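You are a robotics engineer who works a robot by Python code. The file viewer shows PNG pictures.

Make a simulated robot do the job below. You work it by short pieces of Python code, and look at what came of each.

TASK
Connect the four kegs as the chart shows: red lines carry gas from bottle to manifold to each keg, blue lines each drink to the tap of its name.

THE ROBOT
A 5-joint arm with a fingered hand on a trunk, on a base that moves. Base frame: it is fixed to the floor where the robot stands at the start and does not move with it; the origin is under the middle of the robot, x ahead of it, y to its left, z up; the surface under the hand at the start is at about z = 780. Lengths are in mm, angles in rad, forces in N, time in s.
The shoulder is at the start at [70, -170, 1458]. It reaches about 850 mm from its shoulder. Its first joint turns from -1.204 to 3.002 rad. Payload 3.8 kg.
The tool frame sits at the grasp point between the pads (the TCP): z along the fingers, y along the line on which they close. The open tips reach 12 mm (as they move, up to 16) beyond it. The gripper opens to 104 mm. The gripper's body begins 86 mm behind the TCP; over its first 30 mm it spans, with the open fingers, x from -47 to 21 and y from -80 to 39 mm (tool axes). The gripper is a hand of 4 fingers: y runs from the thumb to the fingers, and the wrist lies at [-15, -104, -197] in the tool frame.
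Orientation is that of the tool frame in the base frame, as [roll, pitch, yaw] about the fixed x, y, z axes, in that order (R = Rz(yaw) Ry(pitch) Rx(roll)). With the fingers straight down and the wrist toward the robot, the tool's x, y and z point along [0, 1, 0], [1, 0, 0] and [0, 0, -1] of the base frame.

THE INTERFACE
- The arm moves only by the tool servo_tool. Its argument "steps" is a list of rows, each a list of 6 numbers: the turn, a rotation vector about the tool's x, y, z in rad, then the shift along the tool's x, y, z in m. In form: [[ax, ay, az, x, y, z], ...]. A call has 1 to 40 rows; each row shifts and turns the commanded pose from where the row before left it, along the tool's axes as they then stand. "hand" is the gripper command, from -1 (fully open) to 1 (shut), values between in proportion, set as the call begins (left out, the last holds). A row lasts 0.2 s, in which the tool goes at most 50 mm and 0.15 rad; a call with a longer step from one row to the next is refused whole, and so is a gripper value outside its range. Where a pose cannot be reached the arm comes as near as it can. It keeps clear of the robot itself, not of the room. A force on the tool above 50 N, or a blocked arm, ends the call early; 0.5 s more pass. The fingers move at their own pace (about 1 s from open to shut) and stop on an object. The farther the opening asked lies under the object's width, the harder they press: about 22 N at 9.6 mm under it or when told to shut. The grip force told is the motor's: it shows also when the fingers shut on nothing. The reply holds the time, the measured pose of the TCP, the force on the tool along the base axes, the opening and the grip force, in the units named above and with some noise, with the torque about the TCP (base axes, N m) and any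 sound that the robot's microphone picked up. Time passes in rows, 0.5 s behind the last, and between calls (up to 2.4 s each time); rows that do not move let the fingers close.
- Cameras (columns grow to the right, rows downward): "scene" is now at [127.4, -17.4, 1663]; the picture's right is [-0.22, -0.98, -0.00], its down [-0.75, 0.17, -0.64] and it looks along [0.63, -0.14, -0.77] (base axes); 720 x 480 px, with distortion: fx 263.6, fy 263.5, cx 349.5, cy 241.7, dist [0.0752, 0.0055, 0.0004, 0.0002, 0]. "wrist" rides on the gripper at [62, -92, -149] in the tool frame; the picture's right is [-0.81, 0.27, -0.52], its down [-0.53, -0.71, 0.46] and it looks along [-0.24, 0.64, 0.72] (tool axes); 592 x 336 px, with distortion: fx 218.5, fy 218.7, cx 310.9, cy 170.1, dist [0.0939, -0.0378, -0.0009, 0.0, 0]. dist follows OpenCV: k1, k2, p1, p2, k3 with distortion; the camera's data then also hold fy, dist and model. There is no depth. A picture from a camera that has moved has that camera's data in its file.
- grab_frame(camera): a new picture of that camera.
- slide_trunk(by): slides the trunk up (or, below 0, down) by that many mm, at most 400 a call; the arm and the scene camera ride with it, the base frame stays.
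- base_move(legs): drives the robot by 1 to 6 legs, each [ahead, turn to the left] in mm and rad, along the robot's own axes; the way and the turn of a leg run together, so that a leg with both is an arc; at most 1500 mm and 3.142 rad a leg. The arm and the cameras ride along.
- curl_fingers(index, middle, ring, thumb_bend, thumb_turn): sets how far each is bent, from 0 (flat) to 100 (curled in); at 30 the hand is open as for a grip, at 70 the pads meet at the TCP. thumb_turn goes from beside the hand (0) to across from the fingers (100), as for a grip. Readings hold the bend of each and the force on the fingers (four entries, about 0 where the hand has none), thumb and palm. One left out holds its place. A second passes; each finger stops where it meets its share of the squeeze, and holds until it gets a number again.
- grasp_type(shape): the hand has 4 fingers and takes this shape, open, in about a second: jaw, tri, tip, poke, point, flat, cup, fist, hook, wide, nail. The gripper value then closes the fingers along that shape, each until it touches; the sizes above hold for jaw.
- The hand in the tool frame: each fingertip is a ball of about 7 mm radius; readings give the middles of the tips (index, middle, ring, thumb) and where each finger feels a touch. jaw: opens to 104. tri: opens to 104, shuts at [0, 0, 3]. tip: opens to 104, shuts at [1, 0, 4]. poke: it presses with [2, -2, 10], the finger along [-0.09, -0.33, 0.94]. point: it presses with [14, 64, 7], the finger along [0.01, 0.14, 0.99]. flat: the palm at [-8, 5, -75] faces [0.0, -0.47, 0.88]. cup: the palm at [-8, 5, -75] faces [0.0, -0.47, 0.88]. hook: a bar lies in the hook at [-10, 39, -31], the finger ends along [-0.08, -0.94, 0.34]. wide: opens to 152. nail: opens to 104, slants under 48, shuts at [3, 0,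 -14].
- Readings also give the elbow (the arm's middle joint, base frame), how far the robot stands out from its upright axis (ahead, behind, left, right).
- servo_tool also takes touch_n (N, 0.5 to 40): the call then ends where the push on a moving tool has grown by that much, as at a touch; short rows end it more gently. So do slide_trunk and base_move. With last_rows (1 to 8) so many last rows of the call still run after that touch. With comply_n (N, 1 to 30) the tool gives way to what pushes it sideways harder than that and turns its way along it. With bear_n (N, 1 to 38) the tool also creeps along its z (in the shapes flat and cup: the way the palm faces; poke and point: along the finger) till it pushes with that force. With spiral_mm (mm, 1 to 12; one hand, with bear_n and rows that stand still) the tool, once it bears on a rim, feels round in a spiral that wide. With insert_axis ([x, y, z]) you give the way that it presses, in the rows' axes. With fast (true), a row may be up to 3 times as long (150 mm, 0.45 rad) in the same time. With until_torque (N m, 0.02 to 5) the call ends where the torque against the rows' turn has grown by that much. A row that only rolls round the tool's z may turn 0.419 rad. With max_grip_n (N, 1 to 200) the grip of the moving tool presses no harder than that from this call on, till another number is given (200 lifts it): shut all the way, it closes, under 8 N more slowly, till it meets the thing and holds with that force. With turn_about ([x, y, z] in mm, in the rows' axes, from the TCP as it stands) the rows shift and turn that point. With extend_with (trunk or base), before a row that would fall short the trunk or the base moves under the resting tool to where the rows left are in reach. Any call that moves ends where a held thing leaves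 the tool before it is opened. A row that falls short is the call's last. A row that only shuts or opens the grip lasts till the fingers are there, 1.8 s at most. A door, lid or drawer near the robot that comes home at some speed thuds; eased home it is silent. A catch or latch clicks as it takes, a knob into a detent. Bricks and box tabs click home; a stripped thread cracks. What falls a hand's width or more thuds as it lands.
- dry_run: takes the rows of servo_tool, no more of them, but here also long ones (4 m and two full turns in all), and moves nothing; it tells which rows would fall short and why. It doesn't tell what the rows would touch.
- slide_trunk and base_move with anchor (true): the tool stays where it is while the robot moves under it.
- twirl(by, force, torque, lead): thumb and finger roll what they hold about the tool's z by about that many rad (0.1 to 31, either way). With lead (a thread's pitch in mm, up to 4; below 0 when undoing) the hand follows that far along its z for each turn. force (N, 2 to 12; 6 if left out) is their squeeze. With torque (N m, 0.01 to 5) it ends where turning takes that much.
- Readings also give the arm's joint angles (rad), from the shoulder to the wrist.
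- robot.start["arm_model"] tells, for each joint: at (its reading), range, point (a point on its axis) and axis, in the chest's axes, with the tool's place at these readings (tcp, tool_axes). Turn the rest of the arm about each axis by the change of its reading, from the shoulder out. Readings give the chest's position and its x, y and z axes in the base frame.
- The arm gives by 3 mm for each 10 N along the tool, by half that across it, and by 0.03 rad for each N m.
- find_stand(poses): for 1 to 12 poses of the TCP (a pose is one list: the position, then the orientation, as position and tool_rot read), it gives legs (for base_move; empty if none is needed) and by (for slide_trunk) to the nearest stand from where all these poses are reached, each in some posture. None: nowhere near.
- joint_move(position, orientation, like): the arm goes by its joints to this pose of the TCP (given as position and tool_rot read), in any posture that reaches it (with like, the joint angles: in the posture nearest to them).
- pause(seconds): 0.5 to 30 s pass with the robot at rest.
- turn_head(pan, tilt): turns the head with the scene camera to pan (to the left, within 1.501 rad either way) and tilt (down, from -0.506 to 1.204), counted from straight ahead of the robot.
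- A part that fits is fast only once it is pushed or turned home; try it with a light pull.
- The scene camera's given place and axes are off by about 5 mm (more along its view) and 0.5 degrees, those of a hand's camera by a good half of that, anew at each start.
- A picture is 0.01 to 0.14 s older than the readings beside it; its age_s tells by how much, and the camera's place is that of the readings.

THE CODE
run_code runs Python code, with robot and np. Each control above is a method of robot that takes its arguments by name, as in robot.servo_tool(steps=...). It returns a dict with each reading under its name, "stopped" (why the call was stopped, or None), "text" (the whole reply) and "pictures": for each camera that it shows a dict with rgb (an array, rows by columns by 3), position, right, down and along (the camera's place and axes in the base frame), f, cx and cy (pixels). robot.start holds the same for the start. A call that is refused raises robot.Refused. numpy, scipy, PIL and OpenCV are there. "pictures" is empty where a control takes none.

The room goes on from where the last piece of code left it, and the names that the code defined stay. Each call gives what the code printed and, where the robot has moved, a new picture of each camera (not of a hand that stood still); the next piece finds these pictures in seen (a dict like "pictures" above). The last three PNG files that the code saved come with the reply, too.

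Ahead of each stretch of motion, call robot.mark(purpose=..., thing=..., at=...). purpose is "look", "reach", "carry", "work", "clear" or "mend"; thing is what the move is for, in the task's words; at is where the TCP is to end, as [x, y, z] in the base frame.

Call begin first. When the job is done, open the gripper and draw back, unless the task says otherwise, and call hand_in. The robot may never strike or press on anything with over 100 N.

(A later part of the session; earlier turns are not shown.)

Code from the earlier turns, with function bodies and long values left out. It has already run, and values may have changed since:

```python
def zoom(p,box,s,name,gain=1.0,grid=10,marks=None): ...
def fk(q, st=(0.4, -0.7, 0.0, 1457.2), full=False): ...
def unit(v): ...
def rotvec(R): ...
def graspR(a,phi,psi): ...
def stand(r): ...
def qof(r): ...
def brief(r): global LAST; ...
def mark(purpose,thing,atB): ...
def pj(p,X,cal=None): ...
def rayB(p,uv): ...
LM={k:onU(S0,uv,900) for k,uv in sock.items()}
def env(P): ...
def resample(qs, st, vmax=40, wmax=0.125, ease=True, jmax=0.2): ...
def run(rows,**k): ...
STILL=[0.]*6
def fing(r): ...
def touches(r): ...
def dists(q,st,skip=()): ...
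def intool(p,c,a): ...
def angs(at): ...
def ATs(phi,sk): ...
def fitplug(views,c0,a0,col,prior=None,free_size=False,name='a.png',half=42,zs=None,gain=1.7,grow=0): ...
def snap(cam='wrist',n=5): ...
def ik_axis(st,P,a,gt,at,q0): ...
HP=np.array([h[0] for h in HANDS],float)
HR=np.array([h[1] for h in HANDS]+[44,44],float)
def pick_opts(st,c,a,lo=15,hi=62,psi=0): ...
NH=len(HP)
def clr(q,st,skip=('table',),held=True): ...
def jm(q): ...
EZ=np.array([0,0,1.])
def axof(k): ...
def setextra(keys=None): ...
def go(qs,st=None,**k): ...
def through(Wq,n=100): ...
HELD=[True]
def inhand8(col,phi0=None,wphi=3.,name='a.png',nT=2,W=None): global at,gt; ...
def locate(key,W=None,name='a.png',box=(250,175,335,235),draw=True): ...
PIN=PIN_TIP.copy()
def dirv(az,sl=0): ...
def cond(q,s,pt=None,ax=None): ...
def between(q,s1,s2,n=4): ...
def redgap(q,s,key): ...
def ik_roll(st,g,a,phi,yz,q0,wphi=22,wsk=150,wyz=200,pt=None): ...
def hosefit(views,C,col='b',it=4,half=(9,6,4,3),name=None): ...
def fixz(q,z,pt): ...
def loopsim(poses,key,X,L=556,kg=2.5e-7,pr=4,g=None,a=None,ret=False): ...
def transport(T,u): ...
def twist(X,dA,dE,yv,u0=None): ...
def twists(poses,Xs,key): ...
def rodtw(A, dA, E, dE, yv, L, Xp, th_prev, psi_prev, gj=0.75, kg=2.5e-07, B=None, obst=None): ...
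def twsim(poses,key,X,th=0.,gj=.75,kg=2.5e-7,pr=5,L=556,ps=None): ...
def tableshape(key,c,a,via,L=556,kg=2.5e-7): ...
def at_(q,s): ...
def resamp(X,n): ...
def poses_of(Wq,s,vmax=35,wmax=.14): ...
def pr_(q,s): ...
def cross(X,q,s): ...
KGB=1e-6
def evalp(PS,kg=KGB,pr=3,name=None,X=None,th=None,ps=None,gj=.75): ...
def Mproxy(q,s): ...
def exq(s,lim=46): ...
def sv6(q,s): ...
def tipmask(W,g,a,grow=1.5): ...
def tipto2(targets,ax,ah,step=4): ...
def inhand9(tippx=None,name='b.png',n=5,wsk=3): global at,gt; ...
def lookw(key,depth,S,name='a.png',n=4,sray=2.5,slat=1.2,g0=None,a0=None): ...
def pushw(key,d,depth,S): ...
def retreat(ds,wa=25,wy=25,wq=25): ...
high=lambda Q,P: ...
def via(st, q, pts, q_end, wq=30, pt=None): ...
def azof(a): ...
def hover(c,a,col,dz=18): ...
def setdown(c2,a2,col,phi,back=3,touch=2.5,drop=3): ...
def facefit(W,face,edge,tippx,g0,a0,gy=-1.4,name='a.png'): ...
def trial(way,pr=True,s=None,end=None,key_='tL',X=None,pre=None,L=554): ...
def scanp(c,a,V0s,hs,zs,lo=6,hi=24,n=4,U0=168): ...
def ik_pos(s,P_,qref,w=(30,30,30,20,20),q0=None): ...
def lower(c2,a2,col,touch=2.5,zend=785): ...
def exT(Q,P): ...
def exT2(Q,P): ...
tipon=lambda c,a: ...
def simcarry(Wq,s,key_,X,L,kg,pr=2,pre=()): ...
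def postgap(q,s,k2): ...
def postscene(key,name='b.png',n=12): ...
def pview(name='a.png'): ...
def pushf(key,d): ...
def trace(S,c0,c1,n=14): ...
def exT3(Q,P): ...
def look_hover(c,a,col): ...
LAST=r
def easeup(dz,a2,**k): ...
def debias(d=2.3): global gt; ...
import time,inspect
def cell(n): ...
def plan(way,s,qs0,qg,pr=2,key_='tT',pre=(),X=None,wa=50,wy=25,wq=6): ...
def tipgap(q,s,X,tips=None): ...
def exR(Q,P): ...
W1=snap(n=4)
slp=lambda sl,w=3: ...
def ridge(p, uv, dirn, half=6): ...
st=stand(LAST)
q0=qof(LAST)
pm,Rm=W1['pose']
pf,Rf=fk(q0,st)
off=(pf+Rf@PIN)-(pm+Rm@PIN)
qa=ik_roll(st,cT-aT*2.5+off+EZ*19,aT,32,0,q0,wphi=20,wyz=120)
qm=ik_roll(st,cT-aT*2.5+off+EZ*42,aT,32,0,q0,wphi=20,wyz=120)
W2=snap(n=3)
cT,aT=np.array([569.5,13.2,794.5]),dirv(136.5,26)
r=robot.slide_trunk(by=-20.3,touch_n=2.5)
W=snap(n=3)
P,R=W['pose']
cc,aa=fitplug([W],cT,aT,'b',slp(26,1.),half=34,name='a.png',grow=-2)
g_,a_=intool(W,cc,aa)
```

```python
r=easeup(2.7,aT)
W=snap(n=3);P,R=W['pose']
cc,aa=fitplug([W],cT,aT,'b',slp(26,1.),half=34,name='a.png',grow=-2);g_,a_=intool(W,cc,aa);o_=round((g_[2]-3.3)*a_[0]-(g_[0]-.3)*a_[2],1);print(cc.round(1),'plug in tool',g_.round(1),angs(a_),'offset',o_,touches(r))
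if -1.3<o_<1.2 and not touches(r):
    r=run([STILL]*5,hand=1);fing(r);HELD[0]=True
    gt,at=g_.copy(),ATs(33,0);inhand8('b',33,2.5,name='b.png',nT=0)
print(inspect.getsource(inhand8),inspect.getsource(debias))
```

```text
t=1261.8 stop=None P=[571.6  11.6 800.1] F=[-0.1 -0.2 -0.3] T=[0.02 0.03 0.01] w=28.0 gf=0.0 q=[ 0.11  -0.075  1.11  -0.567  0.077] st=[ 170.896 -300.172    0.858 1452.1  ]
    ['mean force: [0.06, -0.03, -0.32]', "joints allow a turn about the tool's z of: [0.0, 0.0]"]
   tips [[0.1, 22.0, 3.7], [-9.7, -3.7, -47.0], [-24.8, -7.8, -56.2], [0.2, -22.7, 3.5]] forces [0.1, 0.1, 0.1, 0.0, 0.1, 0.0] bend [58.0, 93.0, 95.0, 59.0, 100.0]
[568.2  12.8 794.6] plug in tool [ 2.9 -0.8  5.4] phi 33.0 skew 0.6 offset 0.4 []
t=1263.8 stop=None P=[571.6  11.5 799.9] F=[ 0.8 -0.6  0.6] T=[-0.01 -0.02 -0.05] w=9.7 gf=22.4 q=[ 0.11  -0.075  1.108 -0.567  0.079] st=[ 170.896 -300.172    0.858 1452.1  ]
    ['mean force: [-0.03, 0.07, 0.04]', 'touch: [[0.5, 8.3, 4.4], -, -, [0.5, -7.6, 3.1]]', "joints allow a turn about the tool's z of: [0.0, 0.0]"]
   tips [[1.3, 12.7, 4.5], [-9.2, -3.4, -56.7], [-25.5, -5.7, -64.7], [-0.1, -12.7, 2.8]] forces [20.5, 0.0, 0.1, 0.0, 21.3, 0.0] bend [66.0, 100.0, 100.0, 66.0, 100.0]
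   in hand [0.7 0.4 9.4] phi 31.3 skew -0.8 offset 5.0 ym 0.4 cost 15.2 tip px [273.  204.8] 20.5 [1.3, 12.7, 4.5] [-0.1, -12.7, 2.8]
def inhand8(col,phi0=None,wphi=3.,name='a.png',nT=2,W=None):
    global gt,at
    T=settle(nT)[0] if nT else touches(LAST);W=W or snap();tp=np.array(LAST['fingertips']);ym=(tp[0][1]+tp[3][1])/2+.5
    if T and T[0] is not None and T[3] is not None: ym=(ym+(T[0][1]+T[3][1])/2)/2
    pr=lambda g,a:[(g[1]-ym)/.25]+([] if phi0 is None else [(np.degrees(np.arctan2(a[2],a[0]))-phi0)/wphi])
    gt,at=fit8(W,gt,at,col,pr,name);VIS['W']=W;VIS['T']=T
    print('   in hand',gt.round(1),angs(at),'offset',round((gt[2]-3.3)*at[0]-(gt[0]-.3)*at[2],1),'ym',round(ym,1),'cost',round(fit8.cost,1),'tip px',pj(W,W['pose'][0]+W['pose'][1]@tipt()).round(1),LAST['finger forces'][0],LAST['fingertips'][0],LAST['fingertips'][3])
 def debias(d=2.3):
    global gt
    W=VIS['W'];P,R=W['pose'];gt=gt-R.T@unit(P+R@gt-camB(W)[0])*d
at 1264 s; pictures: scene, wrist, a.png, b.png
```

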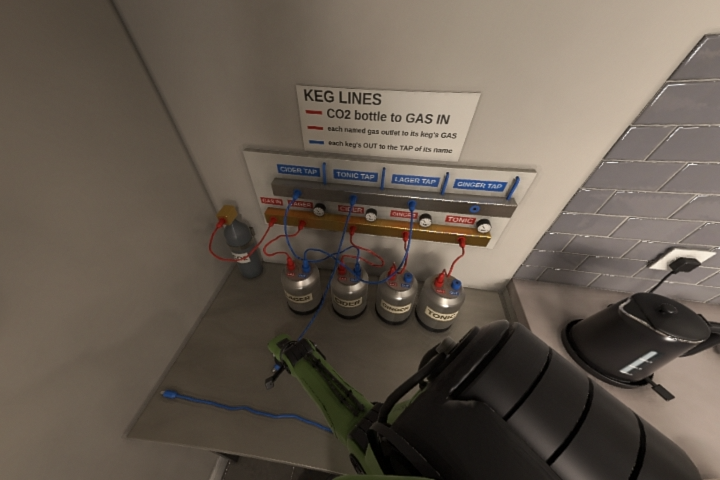

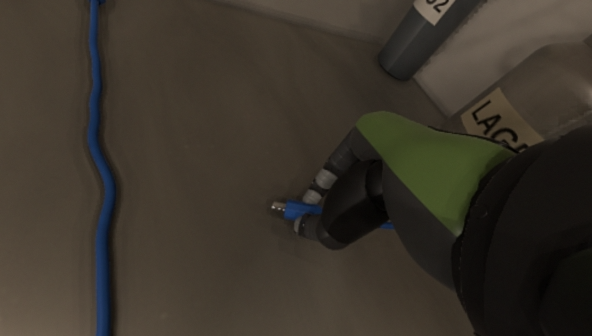

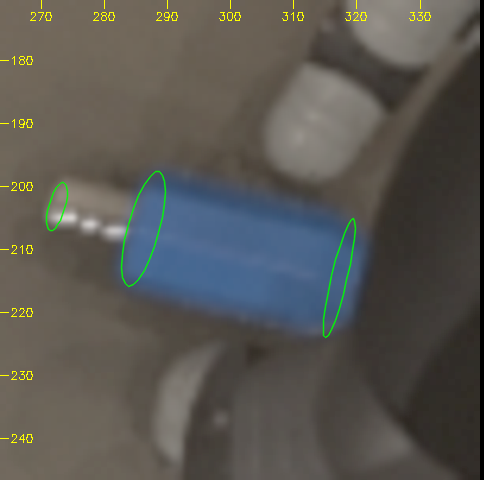

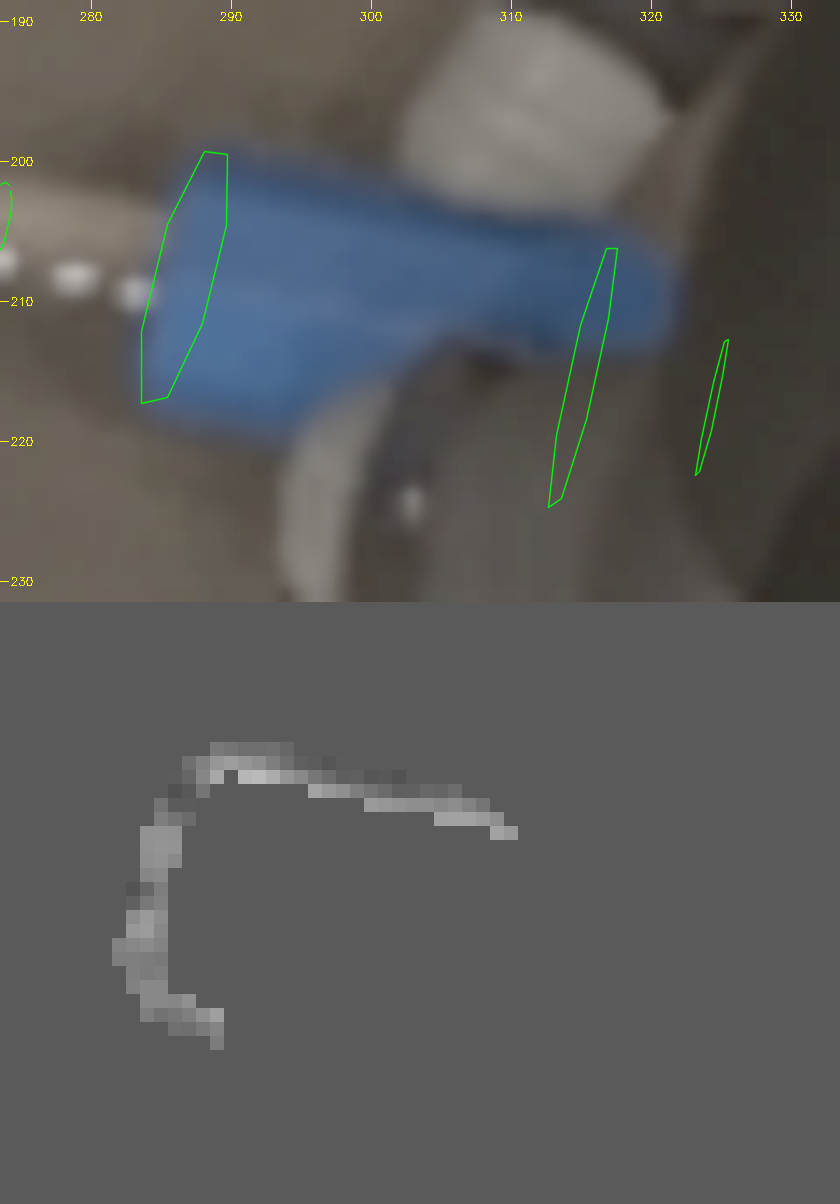

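```python
gt,at=np.array([2.,-.5,6.6]),ATs(32,-.8)
st=stand(LAST);q0=qof(LAST);key='kTo';setextra(['R5','R2','R1','R3','B4','B3','R4'])
XB2=tableshape('tT',cT,aT,[[790,-150,1120],[730,-110,950],[660,-60,870]],L=554,kg=KGB);X0=resamp(XB2,24)
for z in (st[3],1485):
    s=(st[0],st[1],st[2],z)
    for ph in (20,26,32):
        o=[]
        for d in (41,14):
            q,e=ik_axis(s,LM[key]+EZ*d,-EZ,gt,ATs(ph,-1),[-.6,1.05,.7,1.25,-.4]);o.append((q.round(2).tolist(),round(e,1),clr(q,s)[:2],redgap(q,s,key),fk(q,s)[1][:,1].round(2).tolist(),round(cond(q,s))))
        print(z,ph,o[0][:2],o[1])
sH=(st[0],st[1],st[2],1485.)
qg,e=ik_axis(sH,LM[key]+EZ*43,-EZ,gt,ATs(29,-1),[-.6,1.05,.7,1.25,-.4])
WAY=[((540,-70,838),(-.75,.3,-.6),(.3,.95,0),.1),((520,-200,840),(-.75,-.0,-.66),(0,1,0),.22),((552,-345,844),(-.6,-.33,-.73),(-.2,.93,-.3),.4),((628,-475,870),(-.4,-.4,-.82),(-.3,.9,-.3),.6),((702,-555,948),(-.2,-.35,-.92),(-.3,.9,-.3),.8),((770,-556,1037),(-.05,-.2,-1),(-.4,.9,-.2),1)]
A=plan(WAY,sH,q0,qg,pre=between(q0,st,sH,2),wq=15)
```

```text
len 554
1452.1 20 ([-0.54, 1.05, 0.6, 1.44, -0.46], np.float64(0.0)) ([-0.5, 0.99, 0.6, 1.36, -0.48], np.float64(0.0), (31, 'kegT'), (np.float64(36.6), 20), [-0.49, 0.87, 0.02], 65)
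1452.1 26 ([-0.62, 1.11, 0.68, 1.38, -0.38], np.float64(0.0)) ([-0.58, 1.04, 0.69, 1.29, -0.39], np.float64(0.0), (32, 'kegT'), (np.float64(34.1), 20), [-0.5, 0.87, 0.02], 74)
1452.1 32 ([-0.68, 1.17, 0.75, 1.32, -0.3], np.float64(0.0)) ([-0.65, 1.1, 0.77, 1.21, -0.3], np.float64(0.0), (34, 'kegT'), (np.float64(31.3), 20), [-0.5, 0.87, 0.02], 82)
1485 20 ([-0.49, 0.97, 0.59, 1.35, -0.48], np.float64(0.0)) ([-0.44, 0.91, 0.57, 1.28, -0.51], np.float64(0.0), (30, 'kegT'), (np.float64(33.4), 19), [-0.39, 0.92, 0.02], 56)
1485 26 ([-0.57, 1.03, 0.69, 1.27, -0.4], np.float64(0.0)) ([-0.53, 0.96, 0.68, 1.18, -0.41], np.float64(0.0), (31, 'kegT'), (np.float64(31.3), 19), [-0.4, 0.92, 0.02], 66)
1485 32 ([-0.64, 1.09, 0.77, 1.19, -0.3], np.float64(0.0)) ([-0.6, 1.02, 0.77, 1.09, -0.31], np.float64(0.0), (32, 'kegT'), (np.float64(28.6), 19), [-0.39, 0.92, 0.02], 72)
0 [ 0.11 -0.08  1.11 -0.57  0.08] [570.  14. 810.] [-0.66  0.62 -0.42] [ 0.69  0.72 -0.  ] [11.  4.  1.] (21, 20) (39, 'self') 109
2 [ 0.07 -0.07  1.19 -0.61 -0.02] [567.   1. 831.] [-0.69  0.55 -0.48] [0.64 0.77 0.  ] [22.  2.  1.] (24, 20) (39, 'self') 115
4 [-0.05 -0.07  1.35 -0.67 -0.22] [552. -40. 835.] [-0.71  0.4  -0.58] [ 0.52  0.86 -0.02] [30.  0. -2.] (25, 20) (29, 'self') 122
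6 [-0.18 -0.05  1.5  -0.71 -0.36] [536. -87. 839.] [-0.71  0.28 -0.65] [ 0.42  0.91 -0.05] [34.  2. -7.] (25, 20) (33, 'self') 120
8 [-0.29 -0.01  1.62 -0.73 -0.44] [ 529. -136.  843.] [-0.68  0.18 -0.71] [ 0.35  0.93 -0.09] [ 37.   5. -10.] (24, 20) (47, 'self') 117
10 [-0.39  0.03  1.69 -0.73 -0.5 ] [ 523. -185.  841.] [-0.67  0.08 -0.74] [ 0.3   0.94 -0.15] [ 35.  12. -16.] (22, 20) (63, 'self') 115
12 [-0.47  0.09  1.71 -0.72 -0.55] [ 519. -234.  834.] [-0.65 -0.02 -0.76] [ 0.24  0.95 -0.22] [ 31.  18. -17.] (20, 20) (69, 'table') 113
14 [-0.55  0.17  1.73 -0.68 -0.59] [ 528. -283.  834.] [-0.6  -0.13 -0.79] [ 0.18  0.95 -0.27] [ 28.  22. -18.] (18, 20) (65, 'table') 110
16 [-0.62  0.28  1.74 -0.6  -0.62] [ 544. -329.  839.] [-0.53 -0.23 -0.82] [ 0.11  0.94 -0.32] [ 28.  26. -19.] (17, 20) (67, 'table') 107
18 [-0.71  0.4   1.73 -0.48 -0.61] [ 566. -373.  848.] [-0.44 -0.3  -0.85] [ 0.04  0.94 -0.34] [ 27.  30. -21.] (16, 20) (73, 'table') 103
20 [-0.78  0.53  1.66 -0.28 -0.55] [ 589. -416.  853.] [-0.38 -0.32 -0.87] [-0.03  0.95 -0.32] [ 25.  33. -23.] (15, 20) (78, 'table') 99
22 [-0.85  0.67  1.55 -0.04 -0.46] [ 614. -458.  861.] [-0.33 -0.31 -0.89] [-0.1   0.96 -0.28] [ 25.  35. -26.] (15, 20) (87, 'table') 92
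24 [-0.91  0.81  1.43  0.23 -0.41] [ 643. -492.  880.] [-0.28 -0.3  -0.91] [-0.22  0.95 -0.23] [ 28.  37. -31.] (15, 20) (105, 'kegT') 85
26 [-0.96  0.94  1.29  0.49 -0.37] [ 669. -525.  905.] [-0.24 -0.3  -0.92] [-0.34  0.92 -0.2 ] [ 31.  39. -35.] (17, 20) (82, 'kegT') 86
28 [-0.99  1.04  1.14  0.74 -0.35] [ 696. -551.  937.] [-0.2  -0.29 -0.93] [-0.45  0.88 -0.16] [ 35.  41. -40.] (18, 20) (73, 'kegT') 94
30 [-0.97  1.11  0.99  1.01 -0.36] [ 722. -560.  977.] [-0.16 -0.25 -0.96] [-0.55  0.83 -0.11] [ 40.  44. -45.] (19, 20) (80, 'kegT') 106
32 [-0.92  1.16  0.85  1.23 -0.37] [ 750. -559. 1018.] [-0.1  -0.18 -0.98] [-0.62  0.78 -0.06] [ 42.  49. -43.] (19, 20) (90, 'x6') 118
34 [-0.79  1.15  0.75  1.29 -0.37] [ 789. -545. 1039.] [-0.02 -0.1  -0.99] [-0.59  0.81 -0.06] [ 31.  60. -27.] (13, 20) (51, 'x6') 117
36 [-0.61  1.06  0.73  1.24 -0.35] [ 820. -507. 1033.] [ 0.04  0.03 -1.  ] [-0.49  0.87  0.02] [ 5. 67.  1.] (3, 20) (25, 'x6') 104
My [11, 17, 22, 27, 30, 32, 34, 35, 37, 37, 35, 33, 31, 29, 28, 28, 28, 27, 27, 26, 25, 25, 25, 26, 28, 29, 31, 33, 35, 38, 40, 42, 42, 39, 31, 19, 5]
at 1264 s; pictures: none, as the robot has not moved
```

```python
qs=resample(through(A[0]),sH,vmax=32,wmax=.12);print(len(qs),min(clr(q,sH,())[:2] for q in qs))
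mark('carry','the blue TONIC line to the TONIC keg OUT post',fk(qg,sH)[0])
brief(robot.slide_trunk(by=float(1485-stand(LAST)[3])));fing(LAST)
assert LAST['finger forces'][0]>15
r=go(qs);fing(r);at=ATs(29,-1)
inhand8('b',29,4,name='b.png',nT=0);debias();locate(key)
```

```text
30 (25, 'x6')
t=1264.8 stop=None P=[572.4  11.7 831.9] F=[0.1 0.1 0.6] T=[-0.02  0.05 -0.02] w=9.6 gf=21.6 q=[ 0.108 -0.075  1.117 -0.572  0.077] st=[ 170.763 -301.5      0.858 1483.5  ]
    ['touch: [[-0.1, 8.1, 3.4], -, -, [-0.8, -7.8, 3.1]]']
   tips [[1.3, 12.7, 4.5], [-9.3, -2.5, -59.0], [-25.4, -4.6, -65.8], [-0.1, -12.7, 2.8]] forces [20.3, 0.0, 0.1, 0.1, 21.0, 0.0] bend [66.0, 100.0, 100.0, 66.0, 100.0]
t=1268.9 stop=stopped in row 18: the held thing left the tool; the commanded pose is now the measured one P=[ 598.4 -430.9  863.2] F=[0.  0.4 0.2] T=[-0.01 -0.01  0.02] w=0.0 gf=11.6 q=[-0.813  0.599  1.627 -0.192 -0.506] st=[ 168.462 -299.273    0.858 1484.2  ]
    ["joints allow a turn about the tool's z of: [0.0, 0.0]", 'stopped in row 18: the held thing left the tool; the commanded pose is now the measured one']
   tips [[0.6, 6.1, 4.7], [-9.4, -4.1, -46.6], [-25.1, -7.3, -55.2], [-1.4, -7.0, 3.1]] forces [0.0, 0.0, 0.0, 0.1, 0.0, 0.0] bend [68.0, 93.0, 95.0, 70.0, 100.0]
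   in hand [2.  0.  6.6] phi 29.0 skew -1.0 offset 2.1 ym 0.0 cost 0.0 tip px [272.7 202.8] 0.0 [0.6, 6.1, 4.7] [-1.4, -7.0, 3.1]
post [0. 0. 0. 0. 0. 0. 0. 0.] 0.0
   tip-sock [-231.6   64.  -156.1] along -232.3 across -61.6 axis [-0.401 -0.318 -0.859] ray [ 1.   -0.01  0.05] local [0. 0. 0.]
at 1269 s; pictures: scene, wrist, b.png, a.png
```

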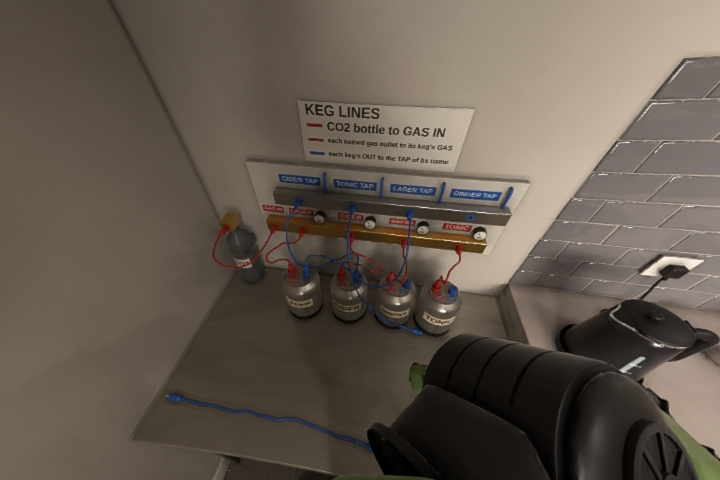

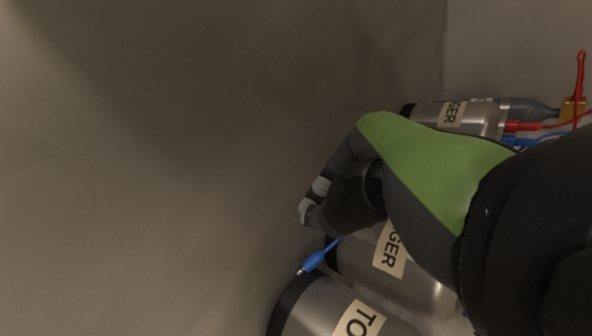

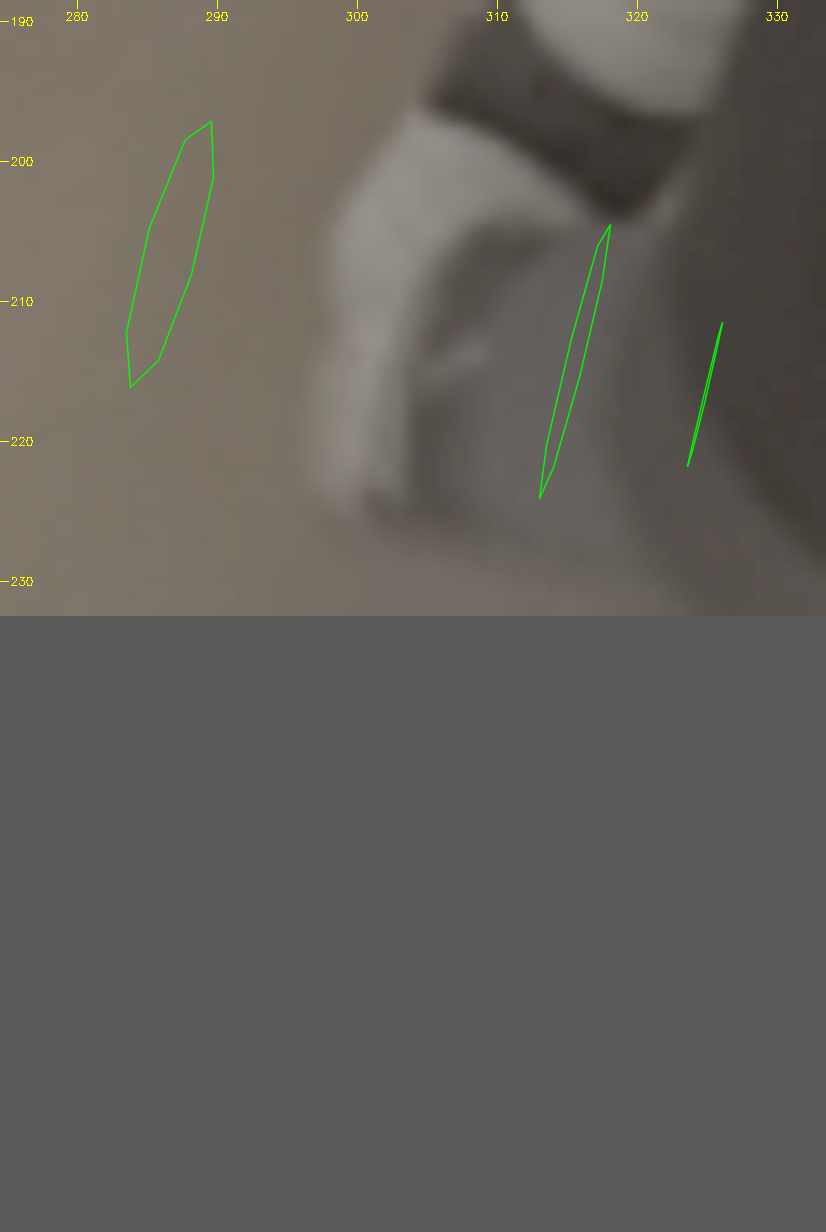

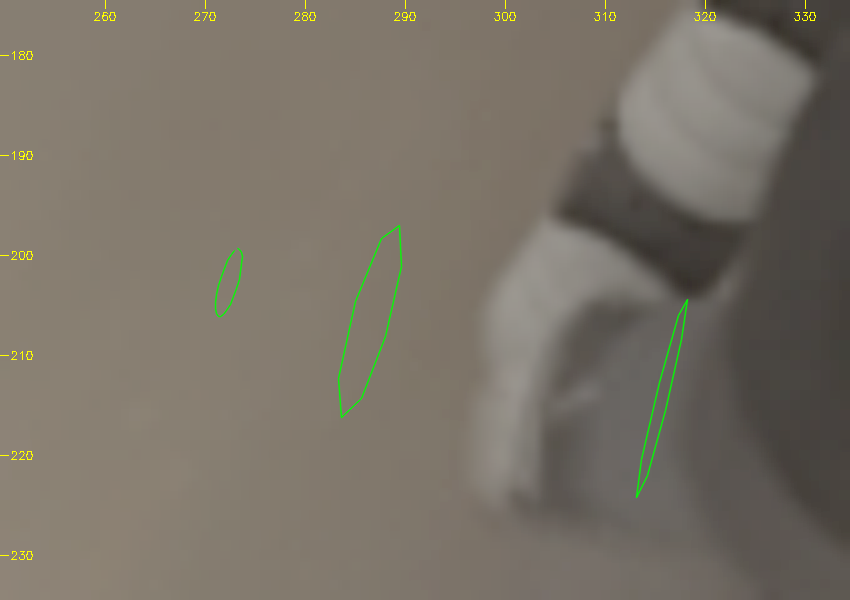

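```python
HELD[0]=False
S=snap('scene',8);W1=snap(n=4)
zoom(S,(270,185,480,350),6,'a.png',1.7,10)
zoom(W1,(270,215,400,300),9,'b.png',1.8,10)
print(LAST['text'])
```

```text
time_s: 1268.9
position: [539.0, -503.2, 863.2]
tool_rot: [-2.762, 0.599, -2.988]
ft_force: [0.1, 0.4, 0.2]
ft_torque: [-0.01, -0.01, 0.02]
grip_width: 0.0
gripper_force: 11.6
shape: tip
bend: [68.0, 93.0, 95.0, 70.0, 100.0]
finger forces: [0.0, 0.0, 0.0, 0.1, 0.0, 0.0]
fingertips: [[0.6, 6.1, 4.7], [-9.4, -4.1, -46.6], [-25.1, -7.3, -55.2], [-1.4, -7.0, 3.1]]
joint angles: [-0.813, 0.599, 0.0, 1.627, 0.0, -0.192, -0.506]
elbow: [286.5, -665.1, 1268.3]
joints allow a turn about the tool's z of: [0.0, 0.0]
trunk travel left (down, up): [-936.0, 4.0]
robot x, y, heading: [128.9, -318.6, 0.73]
stands out: [272.0, 272.0, 309.0, 433.0]
chest position: [129.2, -318.2, 1484.2]
chest axes: [[0.7446, 0.6675, -0.0002], [-0.6675, 0.7446, -0.0019], [-0.0011, 0.0015, 1.0]]
head pan, tilt: [-0.7, 0.798]
stopped in row 18: the held thing left the tool; the commanded pose is now the measured one
at 1269 s; pictures: a.png, b.png
```

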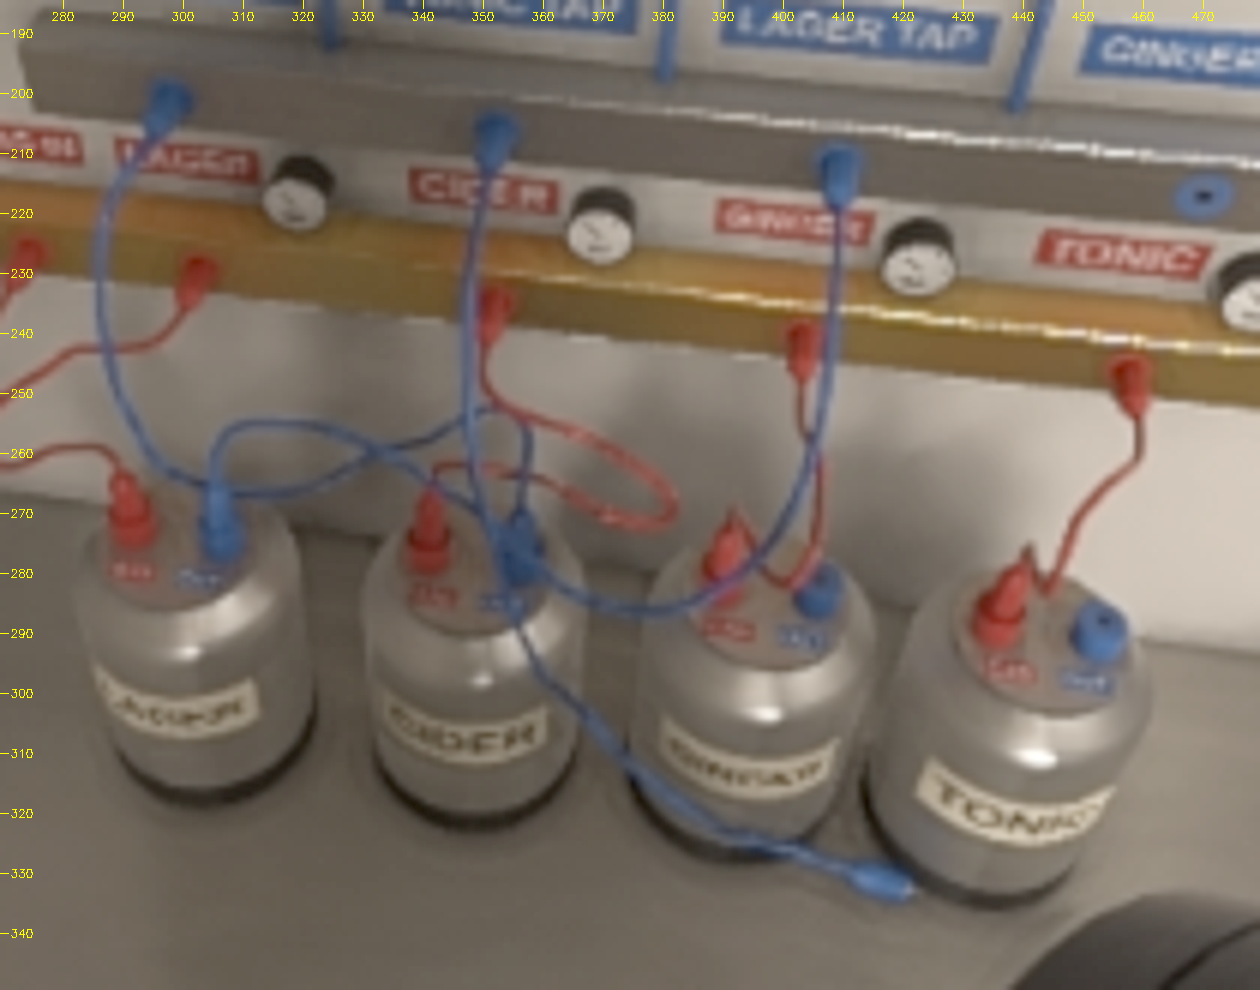

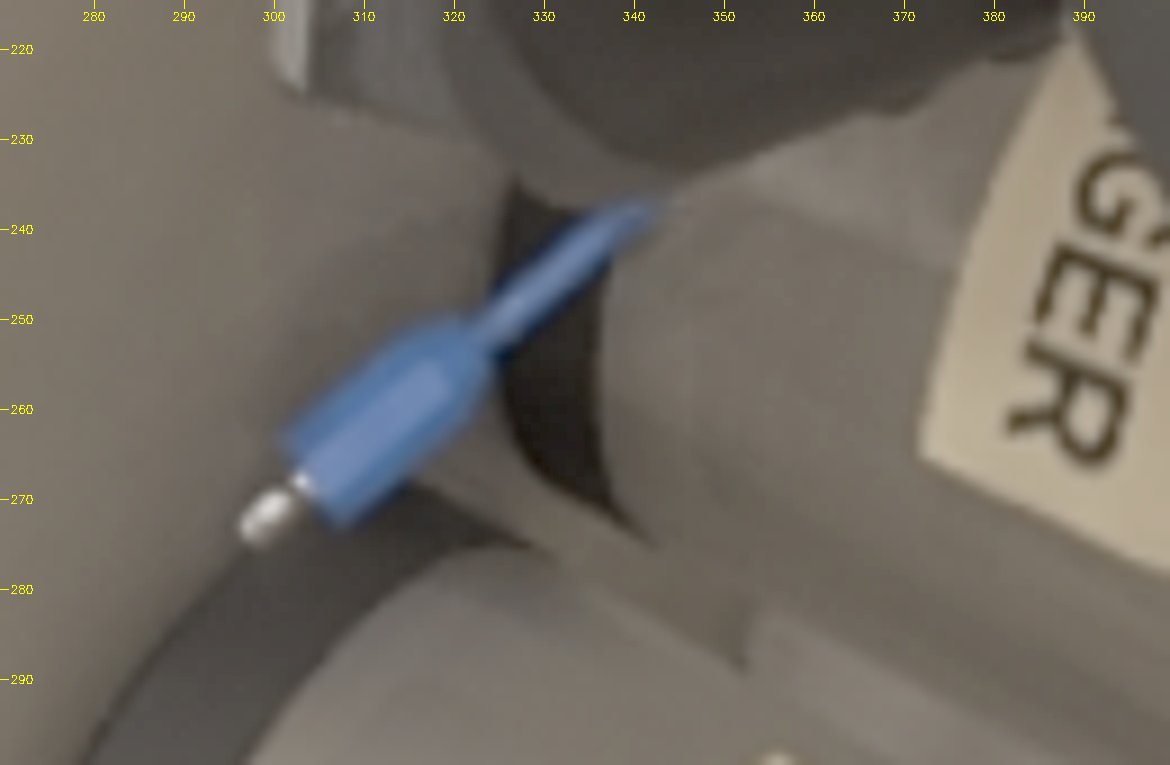

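```python
def tri(views):
    A_=np.zeros((3,3));b_=np.zeros(3)
    for p,uv in views:
        o,d=rayB(p,uv);d=unit(d);M_=np.eye(3)-np.outer(d,d);A_+=M_;b_+=M_@o
    X=np.linalg.solve(A_,b_);return X,[np.round(pj(p,X)-uv,1).tolist() for p,uv in views]
tp,e1=tri([(S,(422,333)),(W1,(297.5,273.5))]);bk,e2=tri([(S,(411.5,330)),(W1,(322.5,252.5))]);print(tp.round(1),e1,bk.round(1),e2,np.linalg.norm(tp-bk),azof(tp-bk))
a0=unit(tp-bk);c0=tp-a0*27
cT,aT=fitplug([W1,S],c0,a0,'b',None,half=24,name='a.png',grow=-1);print(cT.round(1),azof(aT),np.degrees(np.arcsin(-aT[2])).round(1),fitplug.cost,(cT+aT*27).round(1))
hs=np.array([(405,328),(398,325),(391,323),(383,318),(375,311),(367,303),(360,297),(354,283),(349,268),(348,250),(348,232),(350,215)],float)
for uv in ((330,247),(338,240)):
    best_=min(((np.abs(tri([(S,h1*(1-f)+h2*f),(W1,uv)])[1]).sum(),tri([(S,h1*(1-f)+h2*f),(W1,uv)])[0].round(1).tolist()) for h1,h2 in zip(hs[:4],hs[1:5]) for f in np.linspace(0,1,8)));print(best_)
```

```text
[ 761.3 -447.   782.7] [[0.2, -0.1], [0.0, -0.6]] [ 755.3 -406.2  803.6] [[0.0, -0.0], [-0.0, -0.1]] 46.255843726007704 -81.7
[ 756.1 -423.8  796.3] -76.6 28.4 4.078600324513352 [ 761.6 -446.9  783.4]
(np.float64(4.9), [762.5, -387.1, 802.7])
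(np.float64(0.5), [751.3, -381.0, 817.6])
at 1269 s; pictures: a.png
```

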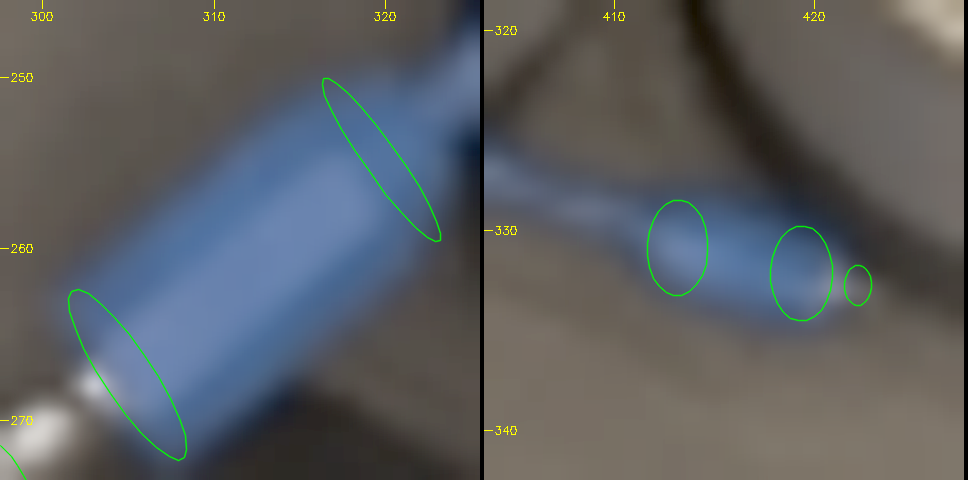

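```python
print(np.c_[np.arange(len(HP))+9,HP,HR[:len(HP)]].round().astype(int).tolist(),HR[len(HP):],NH)
def handclr(p,R):
    P=p+HP@R.T;D=env(P);o={k:(d-HR[:len(HP)]) for k,d in D.items() if k in('kegT','kegG','kegC','table')}
    return {k[-1]:(round(v.min()),int(v.argmin())+9) for k,v in o.items() if v.min()<40}
for back in (3,45):
  for ph in (5,20,35):
    for psi in (-30,-40,-50,-60):
        for sg in (1,-1):
            R=graspR(aT,ph,psi*sg)
            if R[0,2]>0.1: print(back,ph,psi*sg,R[:,1].round(2),R[:,2].round(2),handclr(cT-aT*back-R@PIN,R))
```

```text
[[9, -15, -104, -197, 44], [10, -15, -78, -162, 42], [11, -13, -52, -128, 36], [12, -12, -28, -98, 34], [13, -26, -5, -80, 22], [14, 2, -5, -80, 22], [15, -30, 22, -58, 16], [16, 6, 22, -58, 16], [17, -12, 22, -58, 16], [18, 6, 32, -30, 11], [19, -11, 32, -30, 11], [20, -30, 20, -30, 14], [21, 0, -45, -62, 17], [22, 0, -34, -30, 11], [23, 62, -92, -149, 22], [24, 30, -92, -160, 12], [25, 0, 14, 3, 8], [26, 0, -16, 3, 11], [27, 22, -2, 14, 9]] [44. 44.] 19
3 5 30 [-0.9   0.03 -0.44] [ 0.41  0.44 -0.8 ] {'e': (-8, 27), 'G': (27, 26), 'T': (-26, 10)}
3 5 40 [-0.82  0.12 -0.57] [ 0.56  0.43 -0.71] {'e': (-7, 27), 'G': (29, 26), 'T': (-12, 21)}
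3 5 50 [-0.71  0.21 -0.67] [ 0.69  0.4  -0.6 ] {'e': (-6, 27), 'G': (31, 26), 'T': (-5, 27)}
3 5 60 [-0.58  0.29 -0.76] [ 0.8   0.36 -0.48] {'e': (-5, 27), 'G': (33, 26), 'T': (-6, 27)}
3 20 30 [-0.9   0.03 -0.44] [ 0.44  0.19 -0.88] {'e': (-4, 27), 'G': (27, 26), 'T': (-15, 23)}
3 20 40 [-0.82  0.12 -0.57] [ 0.58  0.18 -0.8 ] {'e': (-4, 27), 'G': (29, 26), 'T': (-4, 27)}
3 20 50 [-0.71  0.21 -0.67] [ 0.7   0.15 -0.69] {'e': (-3, 27), 'G': (31, 26), 'T': (-4, 27)}
3 20 60 [-0.58  0.29 -0.76] [ 0.81  0.11 -0.58] {'e': (-3, 27), 'G': (33, 26), 'T': (-4, 27)}
3 35 30 [-0.9   0.03 -0.44] [ 0.44 -0.07 -0.9 ] {'e': (1, 27), 'G': (2, 11), 'T': (-15, 23)}
3 35 40 [-0.82  0.12 -0.57] [ 0.56 -0.08 -0.82] {'e': (1, 27), 'G': (19, 11), 'T': (-3, 27)}
3 35 50 [-0.71  0.21 -0.67] [ 0.67 -0.1  -0.74] {'e': (0, 25), 'G': (31, 26), 'T': (-2, 27)}
3 35 60 [-0.58  0.29 -0.76] [ 0.76 -0.14 -0.63] {'e': (-1, 25), 'G': (28, 20), 'T': (-2, 27)}
45 5 30 [-0.9   0.03 -0.44] [ 0.41  0.44 -0.8 ] {'e': (12, 27), 'G': (5, 26), 'T': (-19, 23)}
45 5 40 [-0.82  0.12 -0.57] [ 0.56  0.43 -0.71] {'e': (13, 27), 'G': (7, 26), 'T': (-3, 23)}
45 5 50 [-0.71  0.21 -0.67] [ 0.69  0.4  -0.6 ] {'e': (14, 27), 'G': (9, 26), 'T': (24, 21)}
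45 5 60 [-0.58  0.29 -0.76] [ 0.8   0.36 -0.48] {'e': (15, 27), 'G': (11, 26), 'T': (26, 27)}
45 20 30 [-0.9   0.03 -0.44] [ 0.44  0.19 -0.88] {'e': (16, 27), 'G': (5, 26), 'T': (-12, 23)}
45 20 40 [-0.82  0.12 -0.57] [ 0.58  0.18 -0.8 ] {'e': (16, 27), 'G': (7, 26), 'T': (15, 23)}
45 20 50 [-0.71  0.21 -0.67] [ 0.7   0.15 -0.69] {'e': (17, 27), 'G': (9, 26), 'T': (26, 27)}
45 20 60 [-0.58  0.29 -0.76] [ 0.81  0.11 -0.58] {'e': (17, 27), 'G': (11, 26), 'T': (26, 27)}
45 35 30 [-0.9   0.03 -0.44] [ 0.44 -0.07 -0.9 ] {'e': (21, 27), 'G': (-7, 11), 'T': (14, 23)}
45 35 40 [-0.82  0.12 -0.57] [ 0.56 -0.08 -0.82] {'e': (21, 27), 'G': (7, 26), 'T': (27, 27)}
45 35 50 [-0.71  0.21 -0.67] [ 0.67 -0.1  -0.74] {'e': (20, 25), 'G': (9, 26), 'T': (27, 27)}
45 35 60 [-0.58  0.29 -0.76] [ 0.76 -0.14 -0.63] {'e': (19, 25), 'G': (11, 26), 'T': (28, 27)}
at 1269 s; pictures: none, as the robot has not moved
```

```python
st=stand(LAST);print(st)
def clr2(q,s):
    D=dists(q,s,());D={k:np.delete(d,[25,26,27]) for k,d in D.items()};k=min(D,key=lambda k:D[k].min());return (round(float(D[k].min())),k,int(D[k].argmin()))
for psi in (35,42,50):
  for h in (-.3,0,.2,.4,.55,.7,st[2],1.0):
    for z in (1150,1230,1310,1400,1484):
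        s=(st[0],st[1],h,z)
        for ph,q in pick_opts(s,cT-aT*3,aT,2,44,psi):
            if jm(q)>.05: print(psi,round(h,2),z,round(ph),q.round(2),round(jm(q),2),clr2(q,s),round(sv6(q,s)))
```

```text
(np.float64(168.4623212872821), np.float64(-299.27299628683596), np.float64(0.8578527896659353), np.float64(1484.2))
35 0.2 1310 40 [ 0.54  0.04  1.08 -1.77 -2.79] 0.19 (-3, 'kegG', 11) 84
35 0.2 1400 39 [ 0.66  0.04  0.53 -1.34 -2.79] 0.18 (-3, 'kegG', 11) 33
35 0.4 1150 6 [-1.04  2.4   1.63  0.58 -0.41] 0.09 (-17, 'kegT', 21) 95
42 0.2 1310 40 [ 0.47  0.05  1.2  -1.72 -2.73] 0.25 (9, 'kegG', 10) 98
42 0.2 1400 40 [ 0.54  0.04  0.76 -1.35 -2.73] 0.25 (9, 'kegG', 10) 59
42 0.4 1150 6 [-1.    2.33  1.74  0.39 -0.44] 0.13 (-9, 'kegT', 21) 94
50 0 1230 30 [ 0.48 -0.14  1.44 -1.81 -2.87] 0.11 (9, 'table', 18) 117
50 0 1310 31 [ 0.45 -0.12  1.2  -1.55 -2.88] 0.1 (9, 'table', 18) 103
50 0 1400 32 [ 0.53 -0.1   0.76 -1.18 -2.88] 0.1 (9, 'table', 18) 62
50 0.2 1230 41 [ 0.43  0.05  1.54 -1.9  -2.66] 0.09 (9, 'table', 19) 123
50 0.2 1310 41 [ 0.39  0.05  1.32 -1.63 -2.65] 0.33 (9, 'table', 19) 112
50 0.2 1400 40 [ 0.43  0.04  0.92 -1.29 -2.65] 0.33 (9, 'table', 18) 79
50 0.4 1150 8 [-0.98  2.31  1.87  0.13 -0.39] 0.16 (2, 'kegT', 22) 92
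at 1269 s; pictures: none, as the robot has not moved
```

```python
A0=LM['tT']-axof('tT')*33
for az in (-180,-165,-150,-135,-120):
  for sl in (10,25):
    a=dirv(az,sl);c=np.r_[A0[:2]+dirv(az)[:2]*345,783+27*np.sin(np.radians(sl))]
    for z in (1250,1330,1400,1484):
        s=(st[0],st[1],st[2],z)
        for ph,q in pick_opts(s,c-a*2.5,a,2,50):
            if jm(q)>.05: print(az,sl,c.round(),z,round(ph),q.round(2),round(jm(q),2),clr(q,s)[:2],round(cond(q,s)),round(sv6(q,s)))
```

```text
at 1269 s; pictures: none, as the robot has not moved
```

```python
for az in (150,165,180,-165,-150,-135):
  for sl in (20,):
    a=dirv(az,sl);c=np.r_[A0[:2]+dirv(az)[:2]*345,783+27*np.sin(np.radians(sl))];print('az',az,c.round())
    for psi in (0,20):
      for h in (.2,.4,.55,.7,st[2],1.0,1.2):
        for z in (1400,):
            s=(st[0],st[1],h,z)
            for ph,q in pick_opts(s,c-a*2.5,a,2,62,psi):
                if jm(q)>.03: print('    ',psi,round(h,2),z,round(ph),q.round(2),round(jm(q),2),clr(q,s)[:2],round(cond(q,s)),round(sv6(q,s)))
```

```text
az 150 [587.   5. 792.]
     0 0.55 1400 19 [ 0.23 -0.28  1.08 -0.75 -0.49] 0.1 (3, 'self') 67 105
     0 0.7 1400 17 [ 0.15 -0.19  1.23 -0.76 -0.39] 0.19 (9, 'self') 63 124
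     0 0.86 1400 16 [ 0.08 -0.05  1.34 -0.78 -0.2 ] 0.33 (46, 'self') 49 130
     0 1.0 1400 15 [ 0.01  0.08  1.43 -0.79 -0.01] 0.46 (71, 'self') 32 126
     0 1.2 1400 14 [-0.12  0.24  1.53 -0.79  0.23] 0.62 (92, 'self') 8 120
     20 0.55 1400 32 [ 0.49 -0.25  0.75 -0.98 -0.17] 0.13 (28, 'self') 23 60
     20 0.7 1400 28 [ 0.38 -0.15  0.97 -1.06 -0.11] 0.23 (39, 'self') 31 83
     20 0.86 1400 23 [ 0.29 -0.03  1.14 -1.12 -0.01] 0.35 (55, 'self') 30 102
     20 1.0 1400 19 [ 0.21  0.08  1.26 -1.15  0.09] 0.46 (70, 'self') 25 114
     20 1.2 1400 12 [ 0.08  0.23  1.39 -1.19  0.24] 0.61 (90, 'self') 14 123
az 165 [553. -78. 792.]
     0 1.0 1400 3 [-0.26  0.11  1.67 -0.72 -0.31] 0.49 (74, 'self') 52 114
     0 1.2 1400 6 [-0.4   0.28  1.73 -0.67  0.01] 0.66 (97, 'self') 24 109
     20 0.4 1400 31 [ 0.3  -0.31  1.03 -1.2  -0.6 ] 0.08 (4, 'self') 52 84
     20 0.55 1400 26 [ 0.19 -0.24  1.24 -1.21 -0.58] 0.14 (1, 'self') 65 107
     20 0.7 1400 21 [ 0.11 -0.14  1.38 -1.21 -0.48] 0.25 (23, 'self') 67 122
     20 0.86 1400 16 [ 0.02 -0.02  1.5  -1.2  -0.35] 0.36 (53, 'self') 62 133
     20 1.0 1400 12 [-0.06  0.09  1.58 -1.19 -0.22] 0.47 (72, 'self') 53 134
     20 1.2 1400 7 [-0.2   0.26  1.68 -1.15  0.03] 0.64 (94, 'self') 32 126
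az 180 [ 541. -167.  792.]
     20 0.2 1400 32 [ 0.23 -0.35  1.09 -1.38 -1.05] 0.03 (-10, 'self') 65 87
     20 0.4 1400 20 [ 0.05 -0.26  1.41 -1.31 -1.04] 0.12 (-10, 'self') 88 119
     20 0.55 1400 13 [-0.06 -0.18  1.57 -1.23 -0.99] 0.2 (-5, 'self') 93 131
     20 0.7 1400 7 [-0.15 -0.07  1.67 -1.17 -0.85] 0.31 (28, 'self') 89 131
     20 0.86 1400 3 [-0.25  0.05  1.75 -1.1  -0.68] 0.43 (66, 'self') 81 126
az -165 [ 553. -257.  792.]
az -150 [ 587. -340.  792.]
az -135 [ 642. -411.  792.]
at 1269 s; pictures: none, as the robot has not moved
```

```python
res=[]
for psi in (36,42,48,54):
  for h in np.arange(.1,1.0,.1):
    for z in (1000,1050,1100,1150,1200,1250):
        s=(st[0],st[1],h,z)
        for ph,q in pick_opts(s,cT-aT*3,aT,4,40,psi):
            if jm(q)>.03: res.append((psi,round(h,2),z,round(ph),q.round(2),round(jm(q),2),clr2(q,s),round(sv6(q,s))))
for o in res: print(*o)
```

```text
36 0.1 1250 34 [ 0.58 -0.03  1.24 -1.92 -2.9 ] 0.06 (1, 'kegT', 23) 97
36 0.4 1150 6 [-1.03  2.4   1.65  0.53 -0.38] 0.1 (-14, 'kegT', 21) 95
42 0.1 1250 35 [ 0.51 -0.03  1.34 -1.87 -2.86] 0.11 (9, 'kegT', 22) 107
42 0.4 1150 6 [-1.    2.35  1.75  0.37 -0.4 ] 0.13 (-7, 'kegT', 21) 93
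48 0.1 1250 35 [ 0.45 -0.03  1.43 -1.81 -2.81] 0.17 (10, 'kegT', 22) 117
48 0.4 1150 7 [-0.98  2.3   1.83  0.21 -0.43] 0.15 (-1, 'kegT', 21) 92
48 0.5 1200 10 [-1.09  2.2   1.8   0.11 -0.43] 0.04 (1, 'kegT', 21) 92
54 0.1 1200 35 [ 0.44 -0.03  1.62 -1.89 -2.76] 0.09 (6, 'table', 18) 128
54 0.1 1250 36 [ 0.39 -0.03  1.51 -1.74 -2.76] 0.22 (6, 'table', 18) 125
54 0.4 1150 11 [-0.98  2.31  1.92  0.01 -0.36] 0.16 (2, 'table', 18) 93
54 0.5 1200 15 [-1.1   2.21  1.88 -0.09 -0.35] 0.04 (3, 'table', 18) 93
54 0.7 1250 8 [-1.1   1.73  1.77 -0.   -0.72] 0.03 (1, 'table', 18) 88
at 1269 s; pictures: none, as the robot has not moved
```

```python
for (u,v,az) in ((700,-430,-90),(690,-440,-105),(670,-430,-120),(645,-410,-135),(640,-400,-100)):
    a=dirv(az,18);c=np.array([u,v,792.]);print('az',az,c,np.linalg.norm(c-a*19-A0).round())
    for psi in (0,15,30):
      for h in (-.2,0,.2,.35,.5,.65):
        for z in (1330,1420):
            s=(st[0],st[1],h,z)
            for ph,q in pick_opts(s,c-a*2.5,a,4,46,psi):
                if jm(q)>.05: print('    ',psi,round(h,2),z,round(ph),q.round(2),round(jm(q),2),clr2(q,s),round(sv6(q,s)))
```

```text
az -90 [ 700. -430.  792.] 508.0
     15 0.2 1330 29 [ 0.6   0.03  0.85 -1.9  -2.77] 0.09 (-9, 'kegG', 10) 60
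     30 0 1330 17 [ 0.46 -0.11  1.14 -1.74 -2.91] 0.07 (15, 'table', 18) 90
     30 0 1420 18 [ 0.58 -0.09  0.6  -1.33 -2.91] 0.07 (15, 'table', 18) 41
     30 0.2 1330 28 [ 0.4   0.02  1.21 -1.82 -2.66] 0.17 (12, 'table', 19) 96
     30 0.2 1420 28 [ 0.46  0.04  0.8  -1.44 -2.72] 0.27 (14, 'table', 19) 61
     30 0.35 1330 38 [ 0.36  0.14  1.24 -1.88 -2.49] 0.11 (7, 'table', 20) 97
     30 0.35 1420 36 [ 0.46  0.12  0.75 -1.49 -2.49] 0.4 (7, 'table', 20) 55
az -105 [ 690. -440.  792.] 515.0
     15 0 1330 26 [ 0.74 -0.1   0.6  -1.77 -2.64] 0.22 (3, 'kegT', 25) 37
     15 0.2 1330 38 [ 0.69  0.04  0.66 -1.86 -2.46] 0.13 (-21, 'kegG', 26) 41
     30 -0.2 1330 9 [ 0.49 -0.25  1.04 -1.65 -2.85] 0.13 (16, 'table', 18) 83
     30 0 1330 20 [ 0.44 -0.09  1.17 -1.74 -2.66] 0.24 (16, 'table', 18) 93
     30 0 1420 21 [ 0.59 -0.1   0.58 -1.32 -2.61] 0.23 (16, 'table', 19) 38
     30 0.2 1330 33 [ 0.44  0.03  1.13 -1.84 -2.37] 0.15 (10, 'table', 20) 87
     30 0.2 1420 32 [ 0.51  0.04  0.71 -1.44 -2.42] 0.36 (12, 'table', 20) 51
     30 0.35 1420 43 [ 0.57  0.13  0.52 -1.45 -2.22] 0.17 (-1, 'kegG', 10) 32
az -120 [ 670. -430.  792.] 517.0
     15 -0.2 1330 23 [ 0.8  -0.26  0.45 -1.64 -2.47] 0.1 (12, 'kegT', 25) 28
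     15 0 1330 35 [ 0.8  -0.12  0.46 -1.73 -2.3 ] 0.11 (-2, 'kegG', 26) 24
     30 -0.2 1330 8 [ 0.38 -0.26  1.22 -1.64 -2.66] 0.12 (14, 'table', 18) 99
     30 -0.2 1420 11 [ 0.52 -0.23  0.67 -1.25 -2.6 ] 0.15 (15, 'table', 18) 49
     30 0 1330 20 [ 0.38 -0.12  1.25 -1.75 -2.4 ] 0.24 (16, 'table', 18) 100
     30 0 1420 22 [ 0.52 -0.11  0.71 -1.37 -2.34] 0.27 (16, 'table', 19) 51
     30 0.2 1330 38 [ 0.47  0.02  1.07 -1.86 -2.06] 0.12 (8, 'table', 20) 80
az -135 [ 645. -410.  792.] 518.0
     15 -0.2 1330 32 [ 0.79 -0.29  0.42 -1.64 -2.12] 0.07 (18, 'table', 20) 28
     30 -0.2 1420 7 [ 0.34 -0.26  0.94 -1.26 -2.41] 0.12 (14, 'table', 18) 78
     30 0 1330 17 [ 0.32 -0.17  1.35 -1.74 -2.13] 0.22 (16, 'table', 18) 107
     30 0 1420 21 [ 0.43 -0.14  0.84 -1.4  -2.08] 0.24 (16, 'table', 19) 64
az -100 [ 640. -400.  792.] 519.0
     0 0 1330 24 [ 0.76 -0.15  0.48 -1.89 -2.79] 0.09 (-7, 'kegG', 26) 27
     15 0.2 1420 32 [ 0.54 -0.02  0.62 -1.61 -2.57] 0.27 (18, 'table', 20) 39
     15 0.35 1420 42 [ 0.6   0.06  0.45 -1.6  -2.38] 0.1 (4, 'kegG', 25) 23
     30 0 1330 13 [ 0.25 -0.18  1.43 -1.81 -2.78] 0.18 (16, 'table', 18) 116
     30 0 1420 15 [ 0.3  -0.14  1.05 -1.47 -2.78] 0.2 (15, 'table', 18) 88
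     30 0.2 1330 26 [ 0.23 -0.04  1.47 -1.89 -2.5 ] 0.1 (14, 'table', 19) 117
     30 0.2 1420 26 [ 0.28 -0.03  1.09 -1.55 -2.51] 0.35 (14, 'table', 19) 89
     30 0.35 1420 36 [ 0.3   0.05  1.01 -1.62 -2.27] 0.37 (7, 'table', 20) 79
at 1269 s; pictures: none, as the robot has not moved
```

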